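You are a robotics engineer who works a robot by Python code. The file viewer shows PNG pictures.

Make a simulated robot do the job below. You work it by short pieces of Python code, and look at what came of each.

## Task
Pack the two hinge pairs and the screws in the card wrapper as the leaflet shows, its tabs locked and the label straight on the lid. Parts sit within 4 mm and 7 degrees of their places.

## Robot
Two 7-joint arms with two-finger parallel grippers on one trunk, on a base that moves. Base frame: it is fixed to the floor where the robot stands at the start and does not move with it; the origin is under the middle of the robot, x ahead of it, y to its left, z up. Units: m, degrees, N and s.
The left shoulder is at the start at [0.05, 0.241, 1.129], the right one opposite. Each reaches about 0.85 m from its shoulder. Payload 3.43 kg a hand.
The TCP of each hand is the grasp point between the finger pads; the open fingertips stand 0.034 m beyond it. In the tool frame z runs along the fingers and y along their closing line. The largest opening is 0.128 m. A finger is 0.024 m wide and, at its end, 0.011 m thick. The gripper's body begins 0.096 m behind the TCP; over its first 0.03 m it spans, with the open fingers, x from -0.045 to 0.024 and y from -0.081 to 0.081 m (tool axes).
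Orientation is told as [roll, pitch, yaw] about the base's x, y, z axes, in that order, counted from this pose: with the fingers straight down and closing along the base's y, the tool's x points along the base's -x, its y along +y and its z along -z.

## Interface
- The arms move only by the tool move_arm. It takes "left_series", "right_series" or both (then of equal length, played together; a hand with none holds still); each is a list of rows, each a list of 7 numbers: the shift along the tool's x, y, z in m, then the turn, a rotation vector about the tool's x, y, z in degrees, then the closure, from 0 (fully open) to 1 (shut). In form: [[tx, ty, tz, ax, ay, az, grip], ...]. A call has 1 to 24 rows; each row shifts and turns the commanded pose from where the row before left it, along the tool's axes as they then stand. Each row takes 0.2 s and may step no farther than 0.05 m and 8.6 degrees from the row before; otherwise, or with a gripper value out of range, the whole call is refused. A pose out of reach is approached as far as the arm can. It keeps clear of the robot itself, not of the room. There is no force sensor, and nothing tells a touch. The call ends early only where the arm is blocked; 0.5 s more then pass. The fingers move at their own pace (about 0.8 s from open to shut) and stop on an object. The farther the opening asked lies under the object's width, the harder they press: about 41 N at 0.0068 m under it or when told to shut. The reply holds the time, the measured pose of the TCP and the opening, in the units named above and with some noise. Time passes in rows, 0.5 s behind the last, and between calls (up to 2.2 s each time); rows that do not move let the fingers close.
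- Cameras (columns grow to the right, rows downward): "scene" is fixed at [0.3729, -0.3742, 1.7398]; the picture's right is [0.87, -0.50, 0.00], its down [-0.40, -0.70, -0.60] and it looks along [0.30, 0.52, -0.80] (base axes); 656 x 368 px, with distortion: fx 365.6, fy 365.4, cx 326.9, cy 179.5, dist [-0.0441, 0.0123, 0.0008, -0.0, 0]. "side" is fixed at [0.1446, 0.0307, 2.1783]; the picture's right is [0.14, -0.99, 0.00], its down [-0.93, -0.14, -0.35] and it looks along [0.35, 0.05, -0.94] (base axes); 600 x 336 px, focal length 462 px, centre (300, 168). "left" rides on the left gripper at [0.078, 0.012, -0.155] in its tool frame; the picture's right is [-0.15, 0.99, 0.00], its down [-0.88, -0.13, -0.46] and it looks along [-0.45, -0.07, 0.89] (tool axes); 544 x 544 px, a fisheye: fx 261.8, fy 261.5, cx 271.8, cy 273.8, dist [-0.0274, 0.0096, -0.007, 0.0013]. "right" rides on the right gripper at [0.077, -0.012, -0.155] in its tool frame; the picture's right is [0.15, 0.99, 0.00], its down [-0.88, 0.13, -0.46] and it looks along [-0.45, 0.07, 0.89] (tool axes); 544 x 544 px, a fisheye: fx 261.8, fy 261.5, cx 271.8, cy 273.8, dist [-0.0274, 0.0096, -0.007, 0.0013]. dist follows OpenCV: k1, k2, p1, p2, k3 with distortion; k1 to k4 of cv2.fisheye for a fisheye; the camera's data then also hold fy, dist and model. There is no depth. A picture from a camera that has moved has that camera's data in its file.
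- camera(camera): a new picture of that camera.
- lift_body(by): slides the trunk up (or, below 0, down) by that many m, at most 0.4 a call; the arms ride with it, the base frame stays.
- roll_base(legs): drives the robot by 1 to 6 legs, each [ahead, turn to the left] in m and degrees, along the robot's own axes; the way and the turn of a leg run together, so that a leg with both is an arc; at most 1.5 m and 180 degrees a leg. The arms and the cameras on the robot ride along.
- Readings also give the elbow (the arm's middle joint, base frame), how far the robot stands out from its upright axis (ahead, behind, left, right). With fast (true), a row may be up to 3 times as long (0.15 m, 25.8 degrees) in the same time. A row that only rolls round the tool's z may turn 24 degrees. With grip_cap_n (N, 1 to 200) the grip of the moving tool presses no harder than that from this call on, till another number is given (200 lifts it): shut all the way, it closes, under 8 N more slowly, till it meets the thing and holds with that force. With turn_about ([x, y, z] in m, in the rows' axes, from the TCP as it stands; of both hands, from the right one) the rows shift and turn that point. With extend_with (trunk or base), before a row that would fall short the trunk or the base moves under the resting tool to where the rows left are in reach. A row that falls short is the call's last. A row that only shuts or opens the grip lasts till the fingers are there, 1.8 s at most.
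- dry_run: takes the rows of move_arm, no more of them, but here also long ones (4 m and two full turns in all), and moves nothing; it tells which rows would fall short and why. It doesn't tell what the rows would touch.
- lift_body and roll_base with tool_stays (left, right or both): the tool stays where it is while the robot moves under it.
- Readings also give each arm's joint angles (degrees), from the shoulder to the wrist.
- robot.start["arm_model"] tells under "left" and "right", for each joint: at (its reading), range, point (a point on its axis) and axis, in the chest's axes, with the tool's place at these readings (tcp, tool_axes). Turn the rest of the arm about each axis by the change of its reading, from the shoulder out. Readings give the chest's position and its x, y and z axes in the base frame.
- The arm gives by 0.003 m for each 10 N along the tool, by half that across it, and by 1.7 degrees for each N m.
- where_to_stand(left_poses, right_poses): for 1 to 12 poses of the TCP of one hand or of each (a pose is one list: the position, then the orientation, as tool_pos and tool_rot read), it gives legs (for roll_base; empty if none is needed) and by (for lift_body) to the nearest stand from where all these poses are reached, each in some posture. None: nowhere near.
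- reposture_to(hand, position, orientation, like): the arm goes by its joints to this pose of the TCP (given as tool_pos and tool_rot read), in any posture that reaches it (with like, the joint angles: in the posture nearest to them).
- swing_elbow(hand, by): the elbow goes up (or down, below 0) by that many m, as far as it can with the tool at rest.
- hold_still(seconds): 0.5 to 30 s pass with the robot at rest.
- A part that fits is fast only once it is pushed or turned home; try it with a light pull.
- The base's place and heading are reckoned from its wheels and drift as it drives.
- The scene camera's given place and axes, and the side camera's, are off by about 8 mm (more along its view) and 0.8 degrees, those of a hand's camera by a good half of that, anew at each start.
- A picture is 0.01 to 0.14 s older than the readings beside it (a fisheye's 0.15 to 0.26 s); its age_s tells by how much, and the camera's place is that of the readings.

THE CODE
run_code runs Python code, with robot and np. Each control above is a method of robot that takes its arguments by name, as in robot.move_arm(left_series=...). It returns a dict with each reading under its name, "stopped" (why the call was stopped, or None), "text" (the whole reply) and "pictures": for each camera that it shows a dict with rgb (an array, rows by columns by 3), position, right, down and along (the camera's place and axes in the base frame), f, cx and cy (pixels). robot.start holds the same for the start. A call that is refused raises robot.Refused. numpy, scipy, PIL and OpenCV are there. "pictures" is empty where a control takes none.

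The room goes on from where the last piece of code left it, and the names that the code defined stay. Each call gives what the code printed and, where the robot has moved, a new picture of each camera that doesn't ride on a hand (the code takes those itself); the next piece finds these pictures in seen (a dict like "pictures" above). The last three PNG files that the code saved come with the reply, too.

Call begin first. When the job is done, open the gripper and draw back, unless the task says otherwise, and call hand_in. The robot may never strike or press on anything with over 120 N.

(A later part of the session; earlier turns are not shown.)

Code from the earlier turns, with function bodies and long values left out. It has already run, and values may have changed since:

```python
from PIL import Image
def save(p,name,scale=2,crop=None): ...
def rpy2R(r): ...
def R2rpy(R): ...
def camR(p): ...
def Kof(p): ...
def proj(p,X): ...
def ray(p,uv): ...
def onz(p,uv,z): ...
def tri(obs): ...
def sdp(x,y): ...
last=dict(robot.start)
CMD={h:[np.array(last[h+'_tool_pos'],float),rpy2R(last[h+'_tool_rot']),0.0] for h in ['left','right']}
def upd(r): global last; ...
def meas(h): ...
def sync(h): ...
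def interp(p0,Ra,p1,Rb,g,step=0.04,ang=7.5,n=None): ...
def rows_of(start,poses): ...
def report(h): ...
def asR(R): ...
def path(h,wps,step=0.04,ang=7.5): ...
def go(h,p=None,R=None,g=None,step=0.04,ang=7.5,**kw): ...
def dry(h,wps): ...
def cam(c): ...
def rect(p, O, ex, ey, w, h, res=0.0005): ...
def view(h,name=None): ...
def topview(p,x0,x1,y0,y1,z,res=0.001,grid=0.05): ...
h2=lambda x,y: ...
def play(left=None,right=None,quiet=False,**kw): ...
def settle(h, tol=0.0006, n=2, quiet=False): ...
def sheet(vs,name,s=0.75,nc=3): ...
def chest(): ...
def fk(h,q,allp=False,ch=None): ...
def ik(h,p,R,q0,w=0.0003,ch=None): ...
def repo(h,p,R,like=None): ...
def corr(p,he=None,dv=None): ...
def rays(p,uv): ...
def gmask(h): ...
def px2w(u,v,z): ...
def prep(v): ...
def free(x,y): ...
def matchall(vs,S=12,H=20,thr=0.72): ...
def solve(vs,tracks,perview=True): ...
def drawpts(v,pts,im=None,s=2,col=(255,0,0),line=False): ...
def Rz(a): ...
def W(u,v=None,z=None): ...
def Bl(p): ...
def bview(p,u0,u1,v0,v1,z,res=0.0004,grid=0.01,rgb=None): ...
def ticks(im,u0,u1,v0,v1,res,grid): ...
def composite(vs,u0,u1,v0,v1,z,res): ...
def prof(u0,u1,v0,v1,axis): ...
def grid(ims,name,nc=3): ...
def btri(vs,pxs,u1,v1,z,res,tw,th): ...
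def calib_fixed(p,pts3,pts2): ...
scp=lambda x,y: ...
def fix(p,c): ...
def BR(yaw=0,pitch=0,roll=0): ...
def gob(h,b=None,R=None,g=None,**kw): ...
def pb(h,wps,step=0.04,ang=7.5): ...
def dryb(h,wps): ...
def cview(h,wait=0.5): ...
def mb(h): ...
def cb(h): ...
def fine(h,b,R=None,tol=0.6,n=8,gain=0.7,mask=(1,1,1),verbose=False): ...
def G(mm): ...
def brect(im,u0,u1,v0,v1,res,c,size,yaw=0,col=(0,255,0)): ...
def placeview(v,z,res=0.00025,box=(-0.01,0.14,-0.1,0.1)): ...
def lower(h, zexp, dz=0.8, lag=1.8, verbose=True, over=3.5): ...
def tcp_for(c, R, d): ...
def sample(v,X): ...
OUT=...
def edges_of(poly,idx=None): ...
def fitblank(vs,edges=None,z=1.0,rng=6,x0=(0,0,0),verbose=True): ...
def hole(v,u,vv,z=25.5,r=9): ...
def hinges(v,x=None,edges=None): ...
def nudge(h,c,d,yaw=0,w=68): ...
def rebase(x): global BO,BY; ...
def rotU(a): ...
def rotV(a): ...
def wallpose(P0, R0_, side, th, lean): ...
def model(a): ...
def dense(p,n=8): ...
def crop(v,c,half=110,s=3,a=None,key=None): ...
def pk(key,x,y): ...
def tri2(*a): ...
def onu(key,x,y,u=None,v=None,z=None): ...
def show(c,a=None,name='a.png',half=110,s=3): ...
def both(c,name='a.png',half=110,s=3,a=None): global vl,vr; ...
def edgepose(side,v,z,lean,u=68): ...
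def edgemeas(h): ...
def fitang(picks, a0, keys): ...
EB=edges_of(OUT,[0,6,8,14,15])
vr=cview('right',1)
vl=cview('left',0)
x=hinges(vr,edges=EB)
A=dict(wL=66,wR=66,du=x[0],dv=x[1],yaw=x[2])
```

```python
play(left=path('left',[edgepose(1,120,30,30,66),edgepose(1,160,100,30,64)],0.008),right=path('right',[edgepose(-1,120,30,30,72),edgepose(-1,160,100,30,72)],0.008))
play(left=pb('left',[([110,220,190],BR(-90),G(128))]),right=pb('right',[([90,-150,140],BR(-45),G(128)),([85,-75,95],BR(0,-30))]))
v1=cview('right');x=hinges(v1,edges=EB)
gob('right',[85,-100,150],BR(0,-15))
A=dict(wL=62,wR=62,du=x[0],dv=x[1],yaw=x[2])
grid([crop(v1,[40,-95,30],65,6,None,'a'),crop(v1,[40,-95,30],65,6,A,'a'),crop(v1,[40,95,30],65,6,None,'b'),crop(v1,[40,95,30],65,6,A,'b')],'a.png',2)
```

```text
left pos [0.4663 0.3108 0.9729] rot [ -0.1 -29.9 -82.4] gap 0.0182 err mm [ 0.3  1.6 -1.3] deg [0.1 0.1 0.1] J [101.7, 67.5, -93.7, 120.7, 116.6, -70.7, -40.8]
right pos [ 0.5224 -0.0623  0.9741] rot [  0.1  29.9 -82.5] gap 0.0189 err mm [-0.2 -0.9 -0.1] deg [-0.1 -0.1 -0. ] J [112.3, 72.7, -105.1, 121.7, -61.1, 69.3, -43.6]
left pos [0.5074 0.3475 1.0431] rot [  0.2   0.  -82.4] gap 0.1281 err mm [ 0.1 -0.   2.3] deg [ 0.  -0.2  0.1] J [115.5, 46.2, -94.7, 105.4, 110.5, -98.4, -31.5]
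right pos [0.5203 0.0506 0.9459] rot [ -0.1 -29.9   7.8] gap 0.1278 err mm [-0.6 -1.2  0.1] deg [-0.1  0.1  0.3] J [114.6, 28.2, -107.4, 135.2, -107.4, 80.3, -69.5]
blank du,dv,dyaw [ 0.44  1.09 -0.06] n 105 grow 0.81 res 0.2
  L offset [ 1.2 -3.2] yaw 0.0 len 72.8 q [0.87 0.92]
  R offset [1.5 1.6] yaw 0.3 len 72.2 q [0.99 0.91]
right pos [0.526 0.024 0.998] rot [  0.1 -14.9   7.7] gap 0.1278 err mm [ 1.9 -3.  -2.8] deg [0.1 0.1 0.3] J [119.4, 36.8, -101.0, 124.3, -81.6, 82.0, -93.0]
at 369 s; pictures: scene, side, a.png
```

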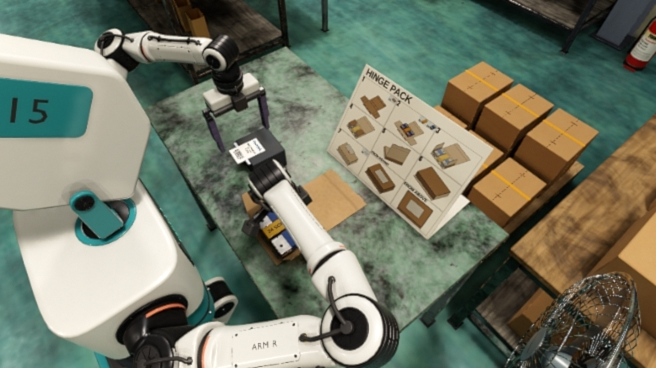

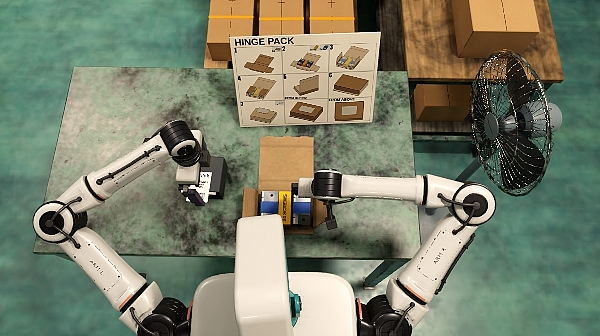

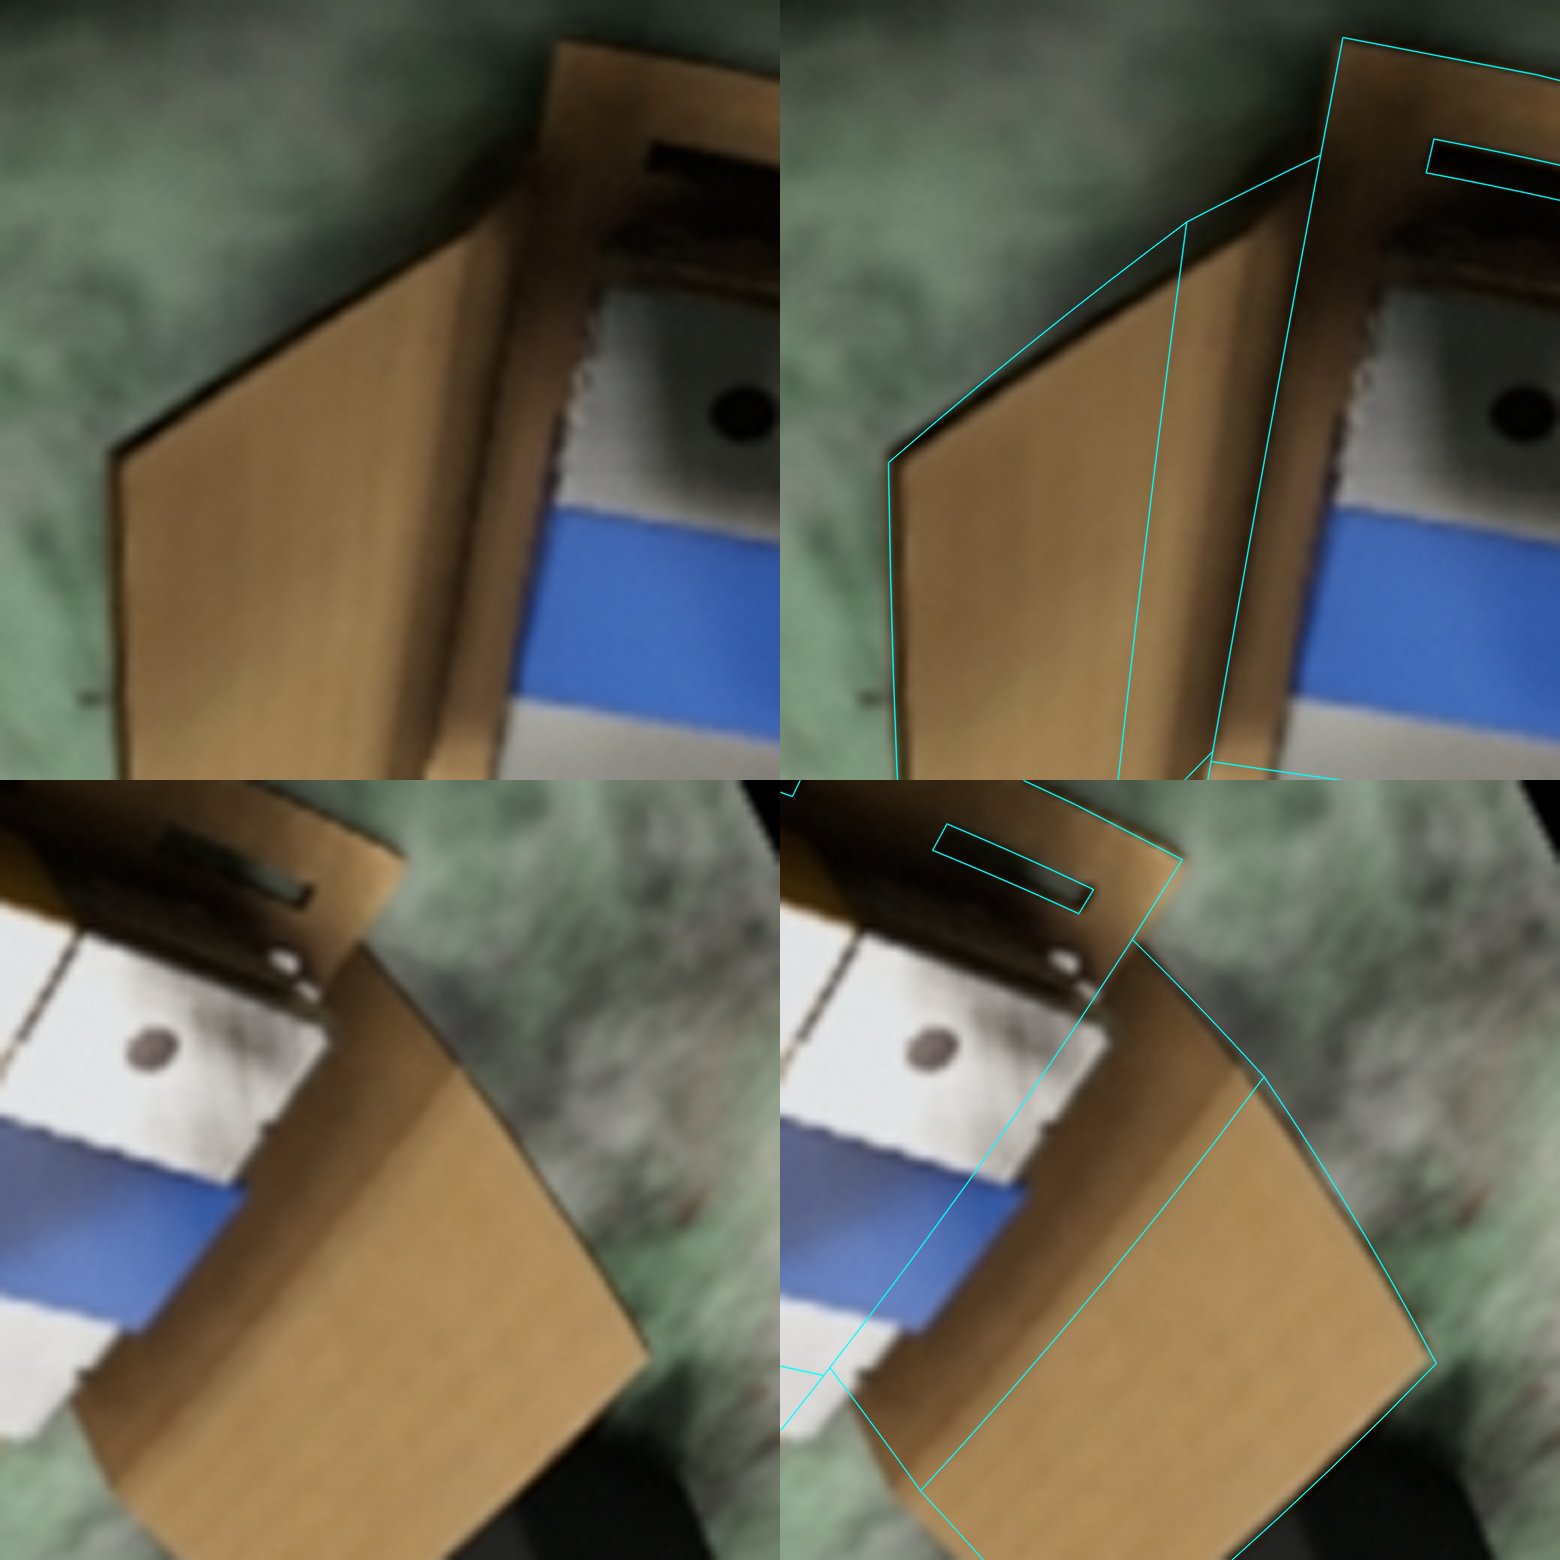

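```python
A=fitang([('a',466,226,(6,1)),('a',115,455,(6,2)),('b',460,1067,(4,1)),('b',649,1357,(4,2)),('b',110,1490,(4,4))],dict(A,fL=-10,fR=-15),['wR','fR','wL','fL'])
vr=cview('right');x=hinges(vr,edges=EB);vl=cview('left',0)
grid([crop(vr,[72,-60,30],130,3,A),crop(vl,[72,90,20],130,3,A)],'a.png',2)
```

```text
{'wR': np.float64(75.0), 'fR': np.float64(-21.4), 'wL': np.float64(78.7), 'fL': np.float64(-24.8)} res [-0.5  2.1 -0.   0.  -0.1  1.  -0.5 -0.2  0.2  1.1]
blank du,dv,dyaw [ 1.87  1.88 -0.  ] n 128 grow 1.32 res 0.15
  L offset [ 0.6 -3.1] yaw 0.2 len 73.6 q [0.88 0.89]
  R offset [0.9 1.5] yaw 0.2 len 73.0 q [0.98 0.97]
at 370 s; pictures: scene, side, a.png
```

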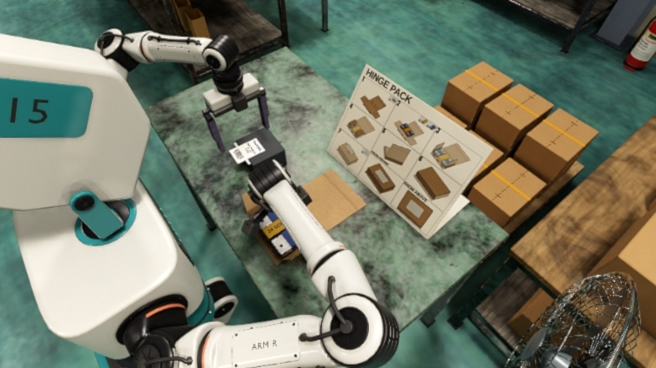

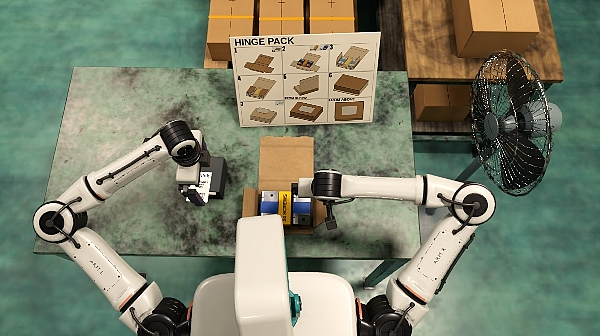

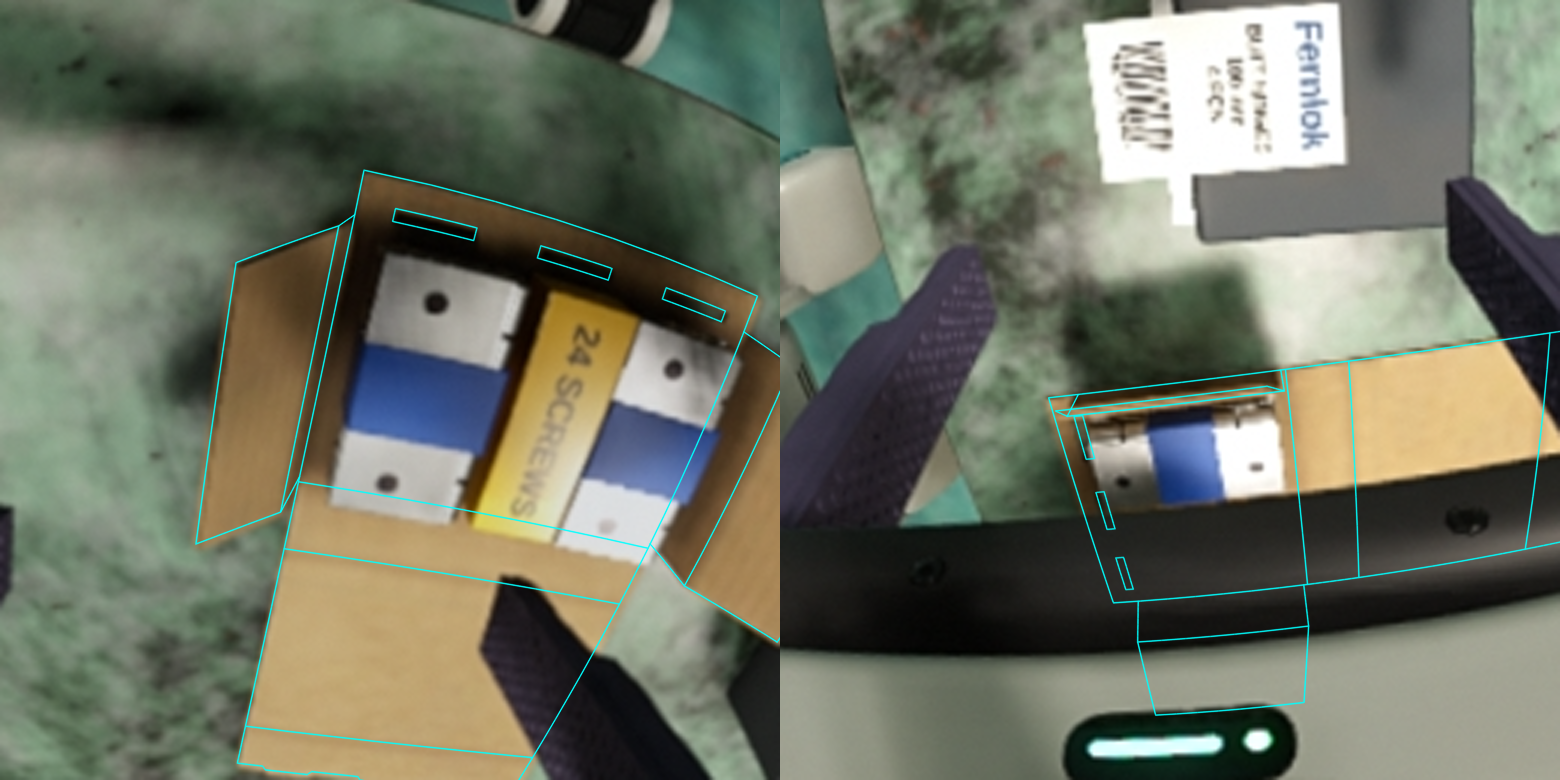

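```python
rebase([1.0,0.6,0])
gob('right',[100,-230,160],BR(-45))
def setgrip(h,mm):
    go(h,g=G(mm),grip_cap_n=200,quiet=True);go(h,quiet=True);gap=last[h+'_finger_gap']*1000
    assert abs(gap-mm)<3,gap
def nudge2(h,c,d,yaw=-90,w=116,zg=43,cap=25):
    setgrip(h,w)
    gob(h,[c[0],c[1],115],BR(yaw),step=0.03,quiet=True);gob(h,[c[0],c[1],70],step=0.012,quiet=True)
    v=cview(h);x=hinges(v,edges=EB);c=np.array(c)+x[:2]*0.7
    gob(h,[c[0],c[1],zg],step=0.005,quiet=True);fine(h,[c[0],c[1],zg],tol=0.7,n=5)
    go(h,g=G(80),grip_cap_n=cap,quiet=True);go(h);g0=mb(h);print(g0)
    t=g0+[d[0],d[1],2.5]
    gob(h,cb(h)+[0,0,3.5],step=0.002,quiet=True)
    gob(h,t,step=0.001,quiet=True);fine(h,t,tol=0.6,n=6)
    b=cb(h)
    for z in(g0[2]+0.8,g0[2]-0.4,g0[2]-1.2):
        b[2]=z;gob(h,b,quiet=True);print(np.round(mb(h)-g0,1))
    go(h,g=G(w),quiet=True);go(h,quiet=True,grip_cap_n=200)
    gob(h,[b[0],b[1],80],step=0.01,quiet=True);gob(h,[b[0],b[1],115],quiet=True)
nudge2('left',(72.4,47.3),(-0.6,3.2))
gob('left',[72,-20,120]);v=cview('left');x=hinges(v,edges=EB);Image.fromarray(placeview(v,25.5)).save('a.png')
```

```text
right pos [ 0.5587 -0.1     1.0108] rot [  0.    0.2 -37.3] gap 0.1278 err mm [ 1.9 -0.8  0. ] deg [0.1 0.2 0.2] J [121.2, 54.8, -105.6, 112.5, -69.7, 92.8, -77.8]
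blank du,dv,dyaw [-0.81  1.78  0.13] n 104 grow 0.63 res 0.09
  L offset [ 1.4 -3.1] yaw 0.2 len 74.0 q [0.42 0.6 ]
  R offset [0.6 0.4] yaw -0.3 len 72.4 q [0.43 0.45]
left at [69.8 47.3 42.2] cmd [72.1 47.4 42.7] rot err [-0.1  0.2 -0.2] iters 5
left pos [0.491  0.1718 0.8931] rot [  0.2   0.1 -82.3] gap 0.1 err mm [-2.  -0.4 -0.4] deg [ 0.1 -0.2  0.2] J [102.6, 19.5, -103.2, 108.7, 98.3, -77.8, -4.5]
[69.9838 47.2833 42.3079]
left at [68.7 50.4 45.5] cmd [69.3 50.6 47.8] rot err [-0.1  0.2 -0.2] iters 6
[-1.4  3.3 -0.3]
[-1.5  3.2 -0.3]
[-1.4  3.2 -0.3]
left pos [0.5014 0.1054 0.9693] rot [  0.1   0.3 -82.5] gap 0.1156 err mm [-0.3  0.1 -1.5] deg [ 0.3 -0.1  0. ] J [108.6, 7.9, -95.8, 97.0, 107.8, -85.0, -4.1]
blank du,dv,dyaw [0.7  1.53 0.07] n 157 grow 0.79 res 0.11
  L offset [-2.5 -1.3] yaw 0.2 len 72.2 q [0.66 0.75]
  R offset [0.9 0.9] yaw -0.5 len 73.0 q [0.82 0.97]
at 393 s; pictures: scene, side, a.png
```

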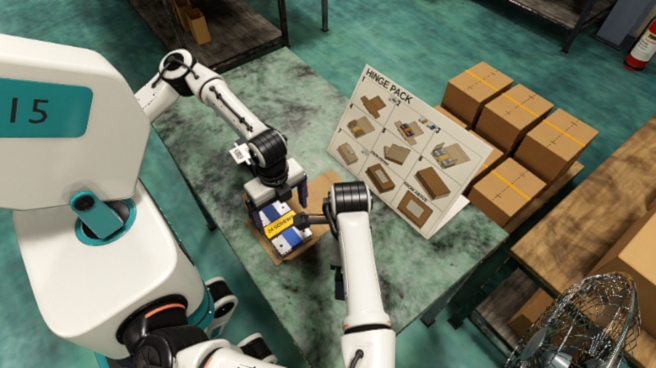

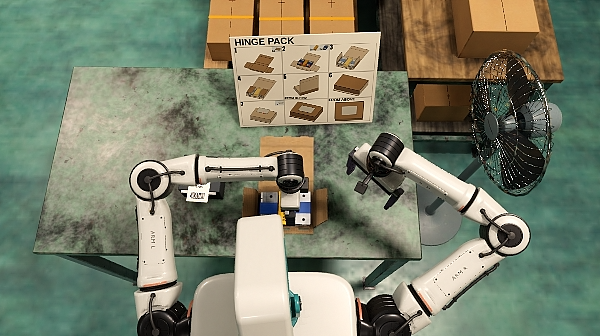

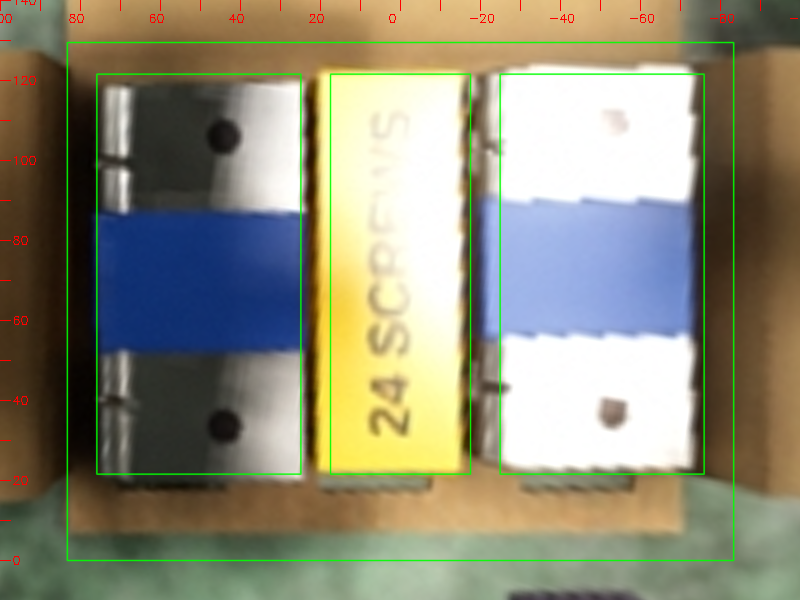

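```python
def setdown(h,t,z0,tol=0.7,tries=5):
    t=np.array(t,float)
    for k in range(tries):
        b=cb(h);b[2]=z0+4;gob(h,b,step=0.002,quiet=True)
        fine(h,[t[0],t[1],z0+2.5],tol=0.7,n=3,mask=(1,1,0),gain=0.6)
        b=cb(h);b[2]=z0-1.0;gob(h,b,step=0.0015,quiet=True)
        e=mb(h)-[t[0],t[1],z0];print('down err',np.round(e,1))
        if np.abs(e[:2]).max()<tol and e[2]<1.0: return True
    return False
h='left'
gob(h,[70,50,115],quiet=True);gob(h,[70,50,70],step=0.012,quiet=True);gob(h,[70,50,43],step=0.005,quiet=True)
go(h,g=G(80),grip_cap_n=25,quiet=True);go(h);g0=mb(h);print(g0)
setdown(h,[71.4,g0[1]+1.5],g0[2])
go(h,g=G(116),quiet=True);go(h,quiet=True,grip_cap_n=200)
b=cb(h);gob(h,[b[0],b[1],80],step=0.01,quiet=True);gob(h,[b[0],b[1],115],quiet=True)
gob('left',[72,-20,120]);v=cview('left');x=hinges(v,edges=EB);Image.fromarray(placeview(v,25.5)).save('a.png')
```

```text
left pos [0.4923 0.1765 0.8928] rot [  0.2   0.  -82.4] gap 0.0998 err mm [ 1.6  2.  -1. ] deg [ 0.  -0.2  0.1] J [102.2, 20.3, -103.0, 109.0, 98.0, -78.2, -4.8]
[71.883  51.7747 42.0079]
left at [69.9 53.6 44.6] cmd [70.6 52.1 46. ] rot err [-0.   0.2 -0.1] iters 3
down err [ 0.5 -0.9 -0.2]
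left at [71.9 53.8 46.2] cmd [71.5 52.3 46. ] rot err [-0.   0.2 -0.1] iters 1
down err [ 1.1 -1.2  0.7]
left at [71.6 53.3 44.9] cmd [71.5 52.3 46. ] rot err [-0.   0.2 -0.1] iters 0
down err [ 0.4 -1.   0.5]
left at [71.  53.5 45.1] cmd [70.9 53.8 46. ] rot err [-0.   0.2 -0.1] iters 3
down err [-1.5  0.4  1.2]
left at [72.2 53.3 44.1] cmd [72.5 51.9 46. ] rot err [-0.   0.2 -0.1] iters 3
down err [ 1.5 -1.1 -0.1]
left pos [0.502  0.1066 0.9724] rot [  0.2   0.3 -82.3] gap 0.1158 err mm [0.3 1.3 1.6] deg [ 0.3 -0.2  0.2] J [109.5, 8.0, -96.2, 96.9, 108.7, -84.8, -4.5]
blank du,dv,dyaw [-0.42  2.35  0.04] n 157 grow 0.57 res 0.09
  L offset [ 2.5 -1.1] yaw 0.2 len 72.2 q [0.66 0.71]
  R offset [0.9 0.8] yaw -0.6 len 72.6 q [0.77 0.96]
at 418 s; pictures: scene, side, a.png
```

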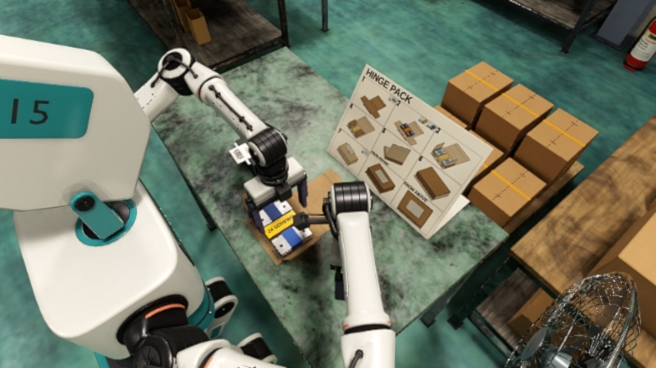

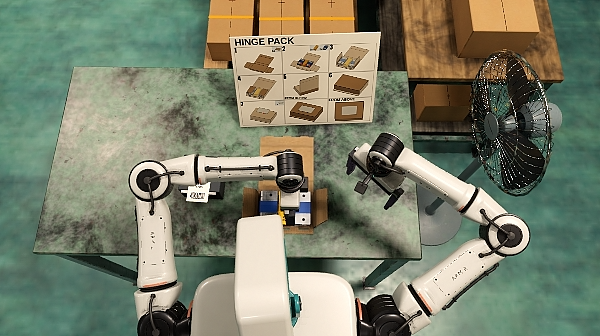

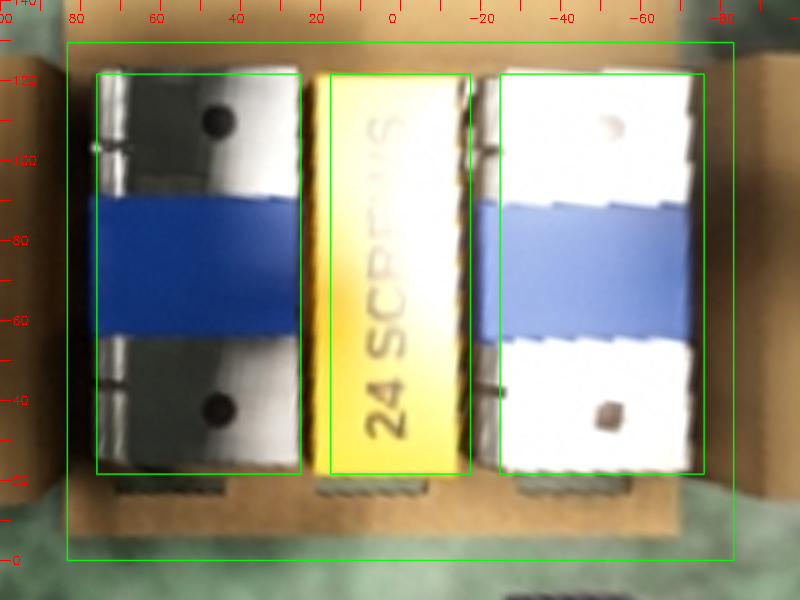

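```python
def setdown(h,t,z0,tol=0.7,tries=14):
    t=np.array(t,float);c=t.copy()
    for k in range(tries):
        b=cb(h)
        ps=[(W(np.array(q)/1000),CMD[h][1],CMD[h][2]) for q in([b[0],b[1],z0+3],[b[0],b[1],z0+6],[c[0],c[1],z0+6],[c[0],c[1],z0+4],[c[0],c[1],z0+2],[c[0],c[1],z0+0.8],[c[0],c[1],z0-0.4])]
        play(**{h:ps},quiet=True)
        e=mb(h)-[t[0],t[1],z0];print('down err',np.round(e,1))
        if np.abs(e[:2]).max()<tol and e[2]<1.5: return True
        c-=0.35*e[:2]
    return False
h='left'
gob(h,[72,52,115],quiet=True);gob(h,[72,52,70],step=0.012,quiet=True);gob(h,[72,52,43],step=0.005,quiet=True)
go(h,g=G(80),grip_cap_n=25,quiet=True);go(h);g0=mb(h);print(g0)
setdown(h,[70.7,g0[1]+1.2],g0[2])
go(h,g=G(116),quiet=True);print(mb(h)-g0);go(h,quiet=True,grip_cap_n=200)
b=cb(h);gob(h,[b[0],b[1],80],step=0.01,quiet=True);gob(h,[b[0],b[1],115],quiet=True)
gob('left',[72,-20,120]);v=cview('left');x=hinges(v,edges=EB);Image.fromarray(placeview(v,25.5)).save('a.png')
```

```text
left pos [0.491  0.1763 0.8947] rot [  0.2   0.  -82.4] gap 0.0999 err mm [-1.4 -0.4  0.9] deg [ 0.  -0.2  0.1] J [103.2, 20.4, -103.3, 109.3, 98.8, -77.9, -4.9]
[70.568  51.7452 43.9079]
down err [ 0.  -0.9  0. ]
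down err [0.4 0.5 0.6]
[0.7165 1.6207 0.7   ]
left pos [0.5015 0.1053 0.9686] rot [  0.1   0.2 -82.4] gap 0.1161 err mm [-0.2 -0.  -2.2] deg [ 0.2 -0.1  0.1] J [109.0, 7.8, -95.9, 96.7, 108.2, -85.0, -4.3]
blank du,dv,dyaw [-0.28  0.54  0.1 ] n 157 grow 0.97 res 0.11
  L offset [0.1 0.7] yaw 0.2 len 72.6 q [0.77 0.85]
  R offset [0.9 0.7] yaw -0.5 len 73.4 q [0.78 0.97]
at 431 s; pictures: scene, side, a.png
```

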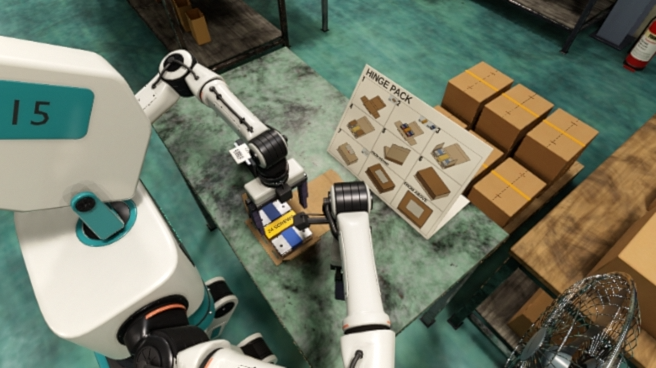

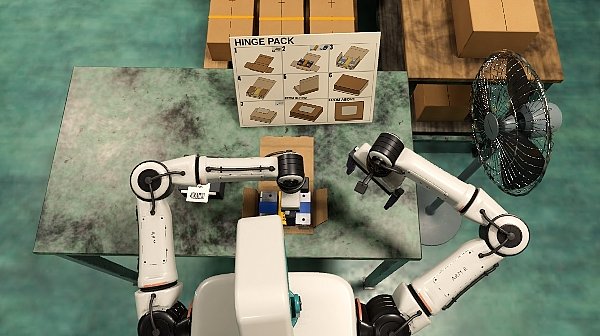

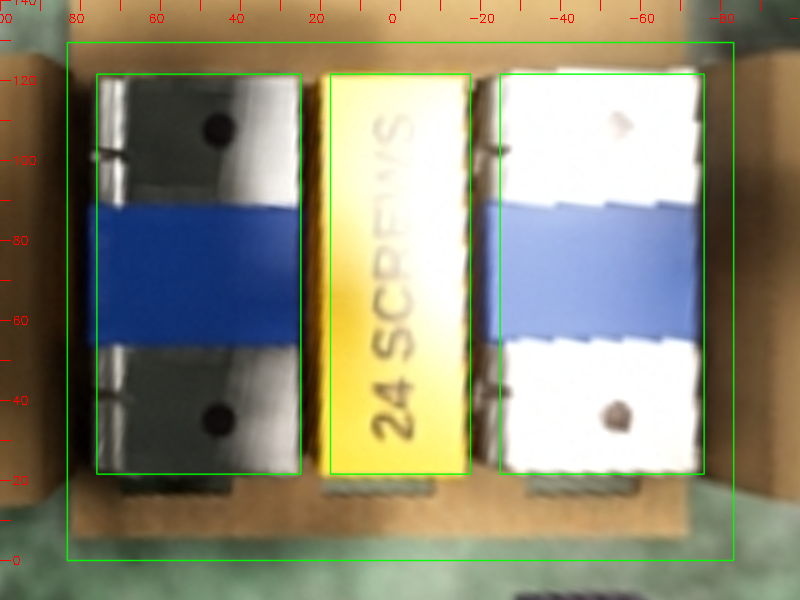

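```python
def flappose(side,w,Aabs,r=28,phi=0,u=72):
    w_,a_=np.radians(w),np.radians(Aabs)
    c=np.array([u,side*(83.3+30.7*np.cos(w_)+r*np.cos(a_)),1+30.7*np.sin(w_)+r*np.sin(a_)])
    R=rotU(-side*(90-Aabs))@BR(0,phi)
    return W(c/1000)-R[:,2]*0.034,R
gob('left',[100,230,190],BR(-45))
for phi in(0,15):
    for h,s in(('right',-1),('left',1)):
        print(h,phi);dry(h,[flappose(s,75,54,80,phi),flappose(s,75,54,28,phi),flappose(s,75,90,28,phi),flappose(s,65,120,28,phi),flappose(s,60,130,28,phi),flappose(s,58,138,28,phi)])
```

```text
left pos [0.4943 0.356  1.0395] rot [ -0.2   0.  -37.3] gap 0.1161 err mm [-2.7 -0.9 -1.3] deg [-0.2  0.1  0.2] J [120.2, 48.6, -100.1, 108.1, 112.9, -96.0, 12.5]
right 0
every row is in reach
left 0
every row is in reach
right 15
every row is in reach
left 15
left hand would fall short: row 6 (row 6: the arm would meet the robot's body; short by 0.003 m and 4.0 degrees; no clear posture reaches the last pose from here; it does with the base 0.1 m ahead and 0.0 to the left; it does with the tool turned by [-14.0, -5.0, 3.0] degrees about the base axes; with extend_with the robot looks for a place from which the rows are in reach)
at 433 s; pictures: scene, side
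```

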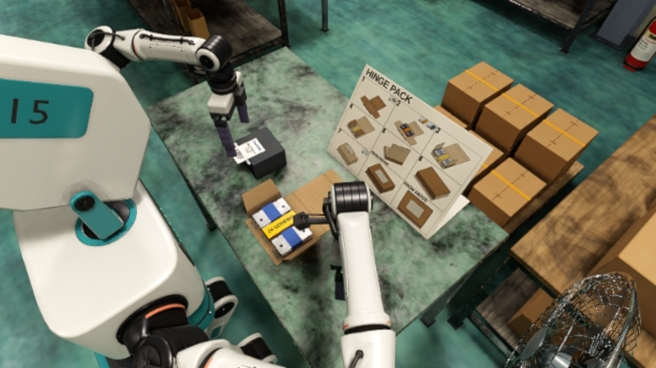

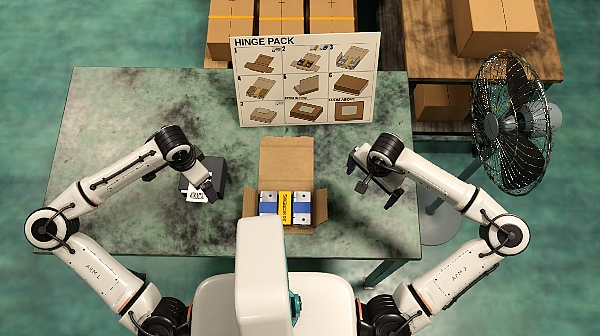

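```python
gob('left',[100,350,190],BR(-45),quiet=True)
setgrip('right',30)
play(right=path('right',[flappose(-1,75,54,100),flappose(-1,75,54,62)],0.02))
vr=cview('right');A=dict(wR=75,fR=-21.4,wL=78.7,fL=-24.8);i1=crop(vr,[72,-100,50],110,3,A)
play(right=path('right',[flappose(-1,75,54,28)],0.005))
vr=cview('right');grid([i1,crop(vr,[72,-100,50],110,3,A)],'a.png',2)
```

```text
right pos [ 0.5179 -0.0208  0.9595] rot [36.1  0.2  7.5] gap 0.03 err mm [-0.4  0.4  0.4] deg [0.1 0.2 0. ] J [103.1, 69.8, -100.6, 122.7, -61.8, 60.8, -132.2]
right pos [0.5148 0.0002 0.9308] rot [36.1  0.2  7.5] gap 0.03 err mm [-0.9  1.6 -0.8] deg [0.1 0.2 0. ] J [102.4, 66.2, -105.3, 123.4, -65.4, 54.7, -130.3]
at 440 s; pictures: scene, side, a.png
```

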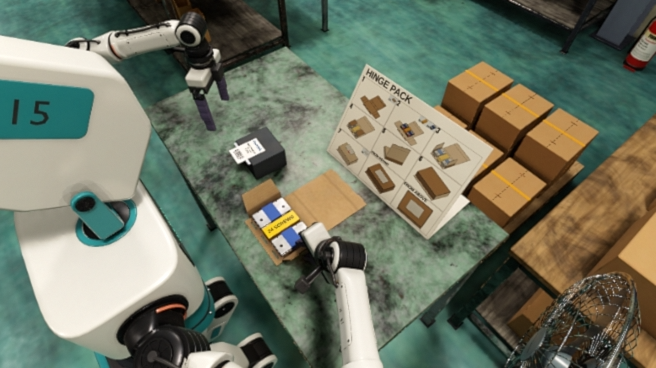

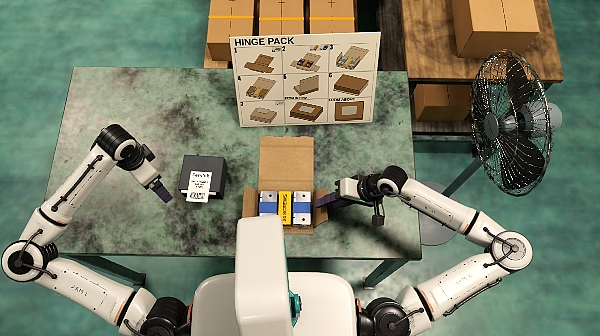

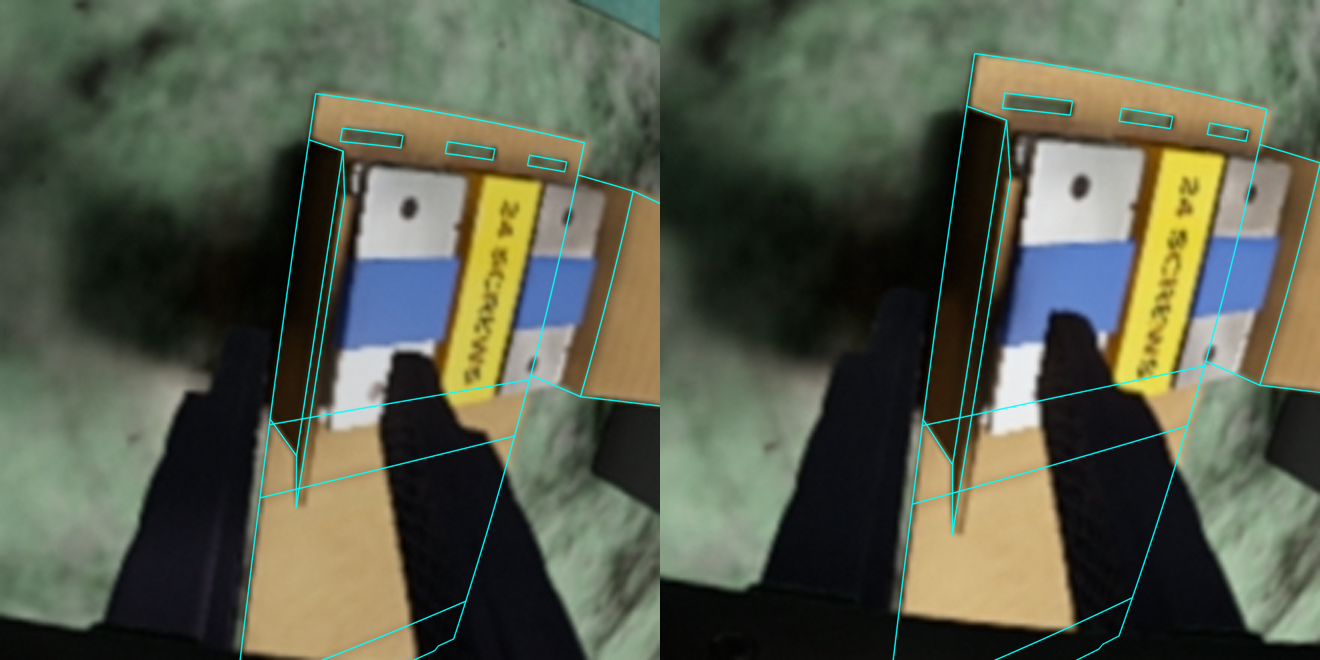

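```python
play(right=path('right',[flappose(-1,75,54,24)],0.004),quiet=True)
setgrip('right',4.5)
def foldrows(side,seq,r=24): return [flappose(side,w,a,r)+(G(4.5),) for w,a in seq]
play(right=foldrows(-1,[(75-(a-54)*0.12,a) for a in np.arange(58,103,4)]))
vr=cview('right');i1=crop(vr,[72,-80,40],110,3,dict(A,wR=69,fR=29))
play(right=foldrows(-1,[(69-(a-102)*0.25,a) for a in np.arange(106,139,4)]))
vr=cview('right',1);grid([i1,crop(vr,[72,-80,40],110,3,dict(A,wR=60,fR=73))],'a.png',2)
```

```text
right pos [0.5091 0.0436 0.9361] rot [-12.1  -0.1   7.5] gap 0.0045 err mm [-0.7 -0.2 -1.1] deg [-0.1 -0.1  0. ] J [115.0, 20.4, -109.8, 110.1, -71.9, 84.8, -95.5]
right pos [0.5058 0.0713 0.9169] rot [-48.1   0.2   7.8] gap 0.0044 err mm [-0.6  1.2 -0.3] deg [-0.1  0.2  0.3] J [109.5, -13.3, -120.8, 83.1, -67.2, 107.6, -94.6]
at 449 s; pictures: scene, side, a.png
```

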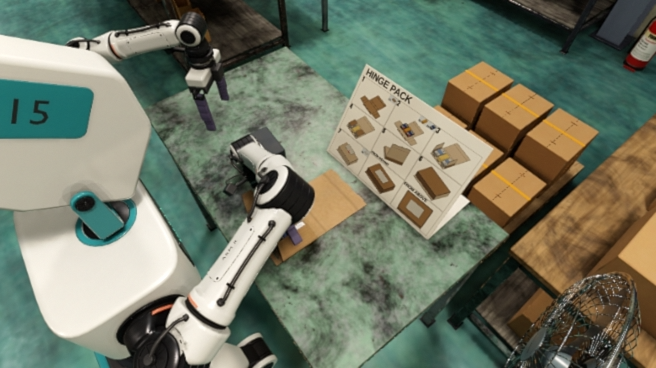

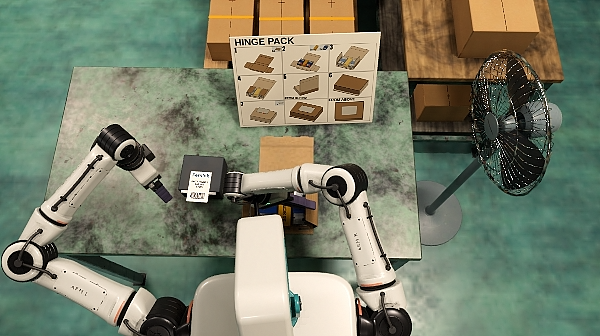

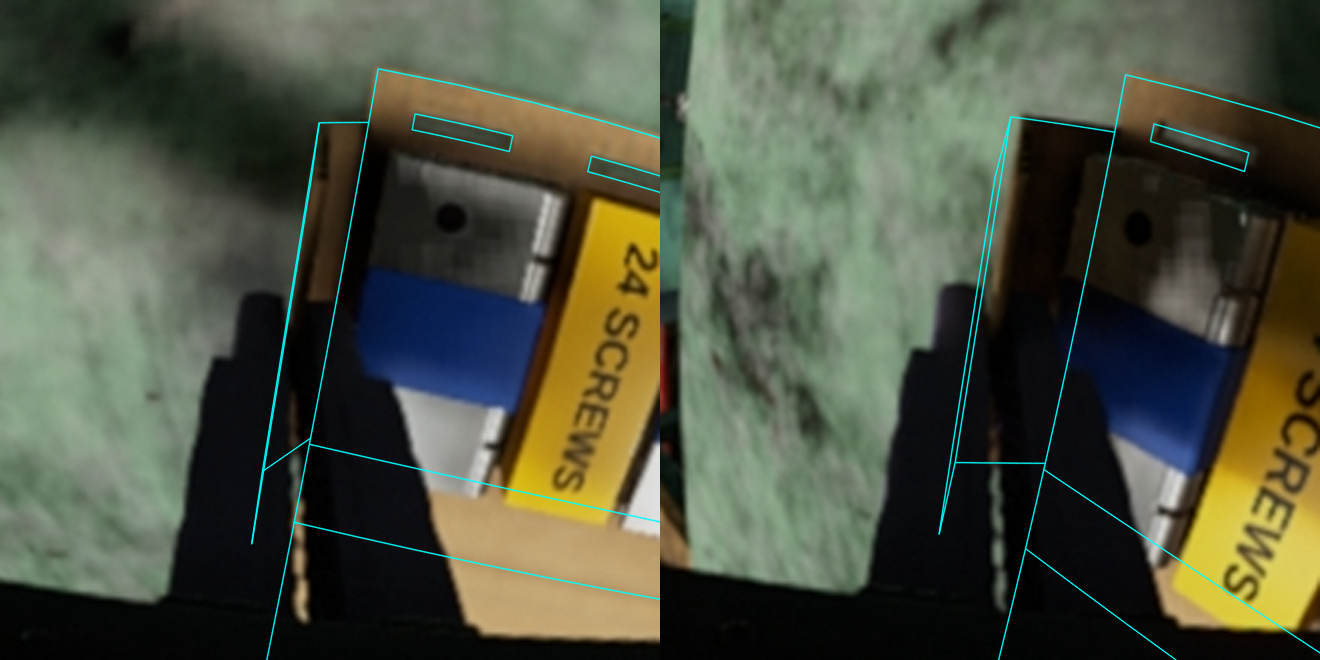

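```python
play(right=foldrows(-1,[(63,134),(66,130),(69,126),(72,122),(74,118)]),quiet=True)
setgrip('right',22)
play(right=path('right',[flappose(-1,74,118,75)],0.008),quiet=True)
gob('right',[85,-65,105],BR(0,-25),g=G(128))
vr=cview('right');x=hinges(vr,edges=EB);A=dict(A,wR=74,fR=42,du=x[0],dv=x[1],yaw=x[2])
grid([crop(vr,[50,-70,30],80,5,None,'a'),crop(vr,[50,-70,30],80,5,A,'a')],'a.png',2)
```

```text
right pos [0.5179 0.061  0.9533] rot [  0.  -25.1   7.8] gap 0.1276 err mm [-2.6 -1.4 -2.5] deg [ 0.  -0.1  0.3] J [122.8, 25.4, -111.6, 130.6, -96.6, 72.3, -73.8]
blank du,dv,dyaw [1.42 0.63 0.02] n 135 grow 1.17 res 0.13
  L offset [0.2 0.3] yaw -0.2 len 73.2 q [0.97 0.97]
  R offset [0.9 1.6] yaw -0.6 len 73.0 q [0.95 0.83]
at 455 s; pictures: scene, side, a.png
```

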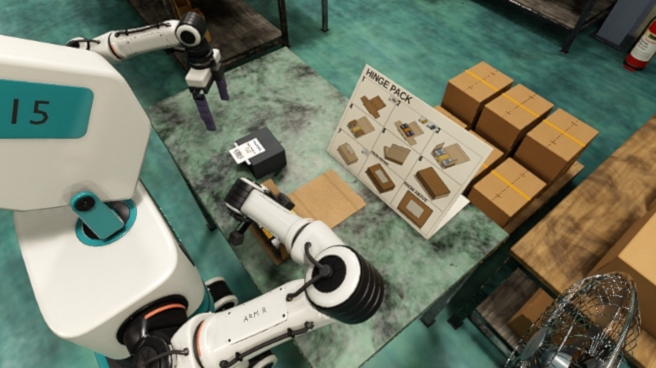

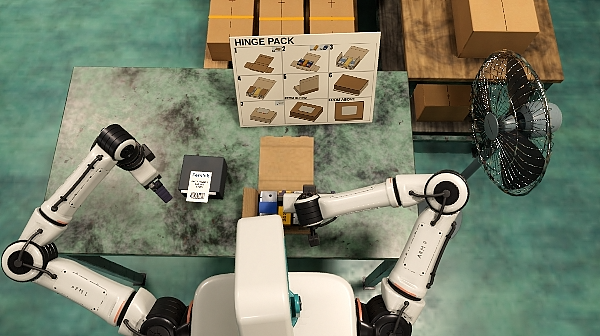

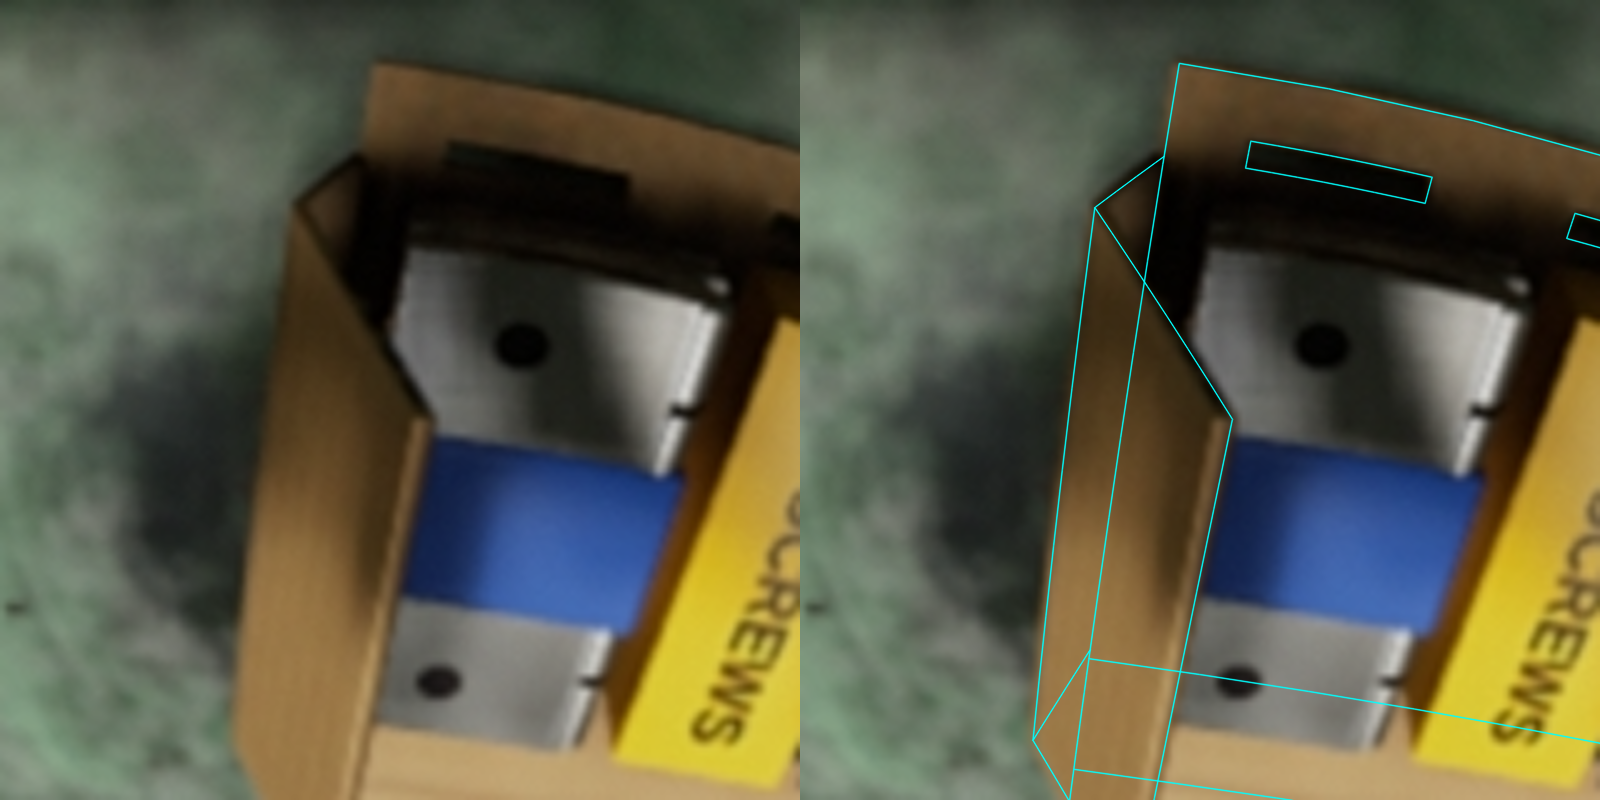

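```python
def presspose(side,w,Aabs,dz=0,u=72,dv=-2):
    w_,a_=np.radians(w),np.radians(Aabs)
    v_=83.3+30.7*np.cos(w_)+49.5*np.cos(a_)+dv;z=1+30.7*np.sin(w_)+49.5*np.sin(a_)+1.2+dz
    return W(u/1000,side*v_/1000,(z+33.5)/1000),BR(-90)
gob('right',[72,-70,135],BR(-90),quiet=True);setgrip('right',30)
play(right=path('right',[presspose(-1,74,115,8)],0.006))
play(right=[presspose(-1,74,115,dz)+(G(30),) for dz in(4,1,-1)]+[presspose(-1,74,a,-1)+(G(30),) for a in np.arange(119,150,4)])
vr=cview('right');i1=crop(vr,[72,-70,40],110,3,dict(A,wR=74,fR=73))
Image.fromarray(i1).save('a.png')
```

```text
right pos [0.5067 0.0566 0.9681] rot [ -0.4  -0.2 -82.5] gap 0.0301 err mm [-1.4 -0.3 -0.8] deg [-0.3  0.4  0. ] J [120.6, 26.9, -109.7, 112.6, -65.9, 76.2, -10.5]
right pos [0.5035 0.0778 0.9422] rot [ -0.3   0.  -82.6] gap 0.03 err mm [-1.9  0.5  0.2] deg [-0.   0.3 -0.1] J [118.2, 22.3, -111.7, 111.1, -68.0, 72.4, -8.1]
at 464 s; pictures: scene, side, a.png
```

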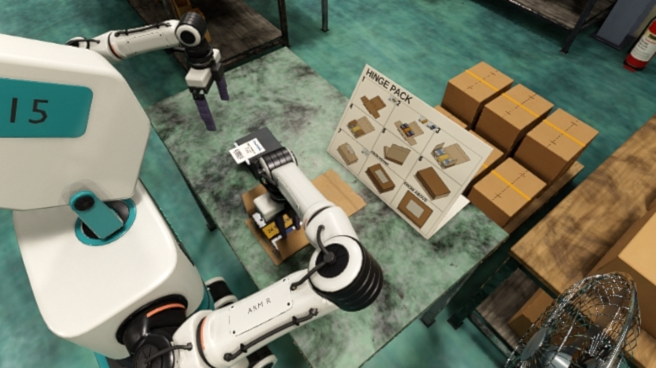

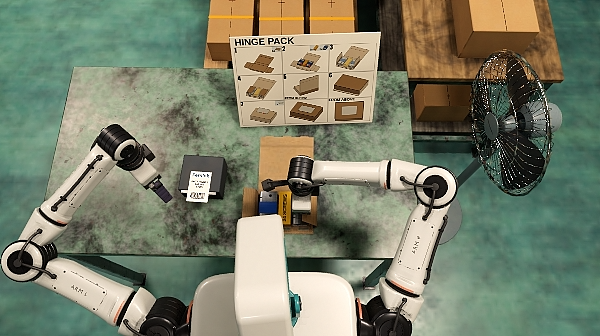

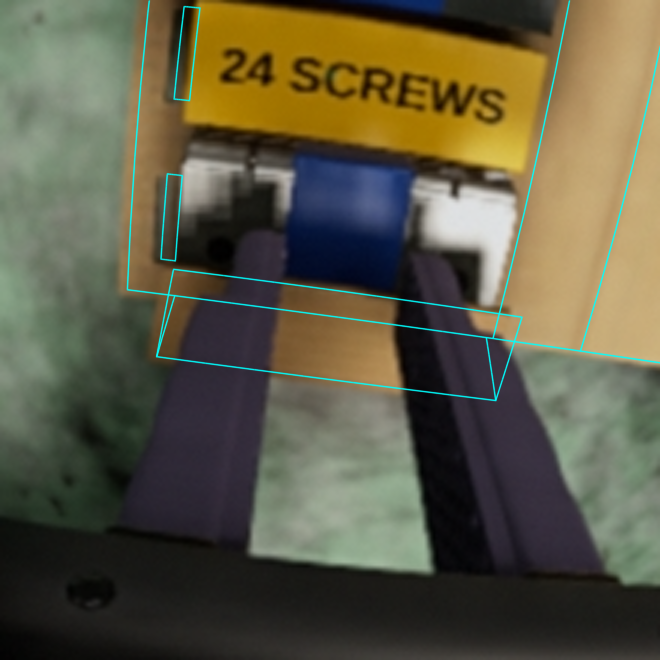

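```python
play(right=[presspose(-1,74,a,-1)+(G(30),) for a in list(np.arange(151,180,4))+[181]])
vr=cview('right',1.5);i1=crop(vr,[72,-70,40],110,3,dict(A,wR=74,fR=106));print(mb('right'))
play(right=[presspose(-1,74,a,0)+(G(30),) for a in np.arange(176,140,-6)],quiet=True)
gob('right',[72,-50,125],step=0.02,quiet=True)
gob('right',[85,-65,105],BR(0,-25),g=G(128))
vr=cview('right');x=hinges(vr,edges=EB);A=dict(A,wR=74,fR=78,du=x[0],dv=x[1],yaw=x[2])
grid([i1,crop(vr,[50,-70,30],66,5,A,'a')],'a.png',2)
```

```text
right pos [0.5042 0.0866 0.915 ] rot [ -0.2   0.  -82.6] gap 0.03 err mm [-0.2  1.4  0.9] deg [-0.   0.2 -0.1] J [115.2, 20.2, -113.4, 110.7, -71.4, 69.6, -6.3]
[ 71.937  -38.6981  64.1079]
right pos [0.5198 0.0627 0.9557] rot [ -0.2 -24.9   7.8] gap 0.1279 err mm [-0.7  0.3 -0.1] deg [-0.2  0.1  0.3] J [122.2, 25.3, -110.8, 130.0, -96.2, 73.0, -74.4]
blank du,dv,dyaw [-0.22  0.4  -0.02] n 139 grow 1.24 res 0.15
  L offset [0.2 0.3] yaw -0.2 len 73.6 q [0.97 0.97]
  R offset [-3.2  3.4] yaw -0.0 len 72.0 q [0.55 0.47]
at 473 s; pictures: scene, side, a.png
```

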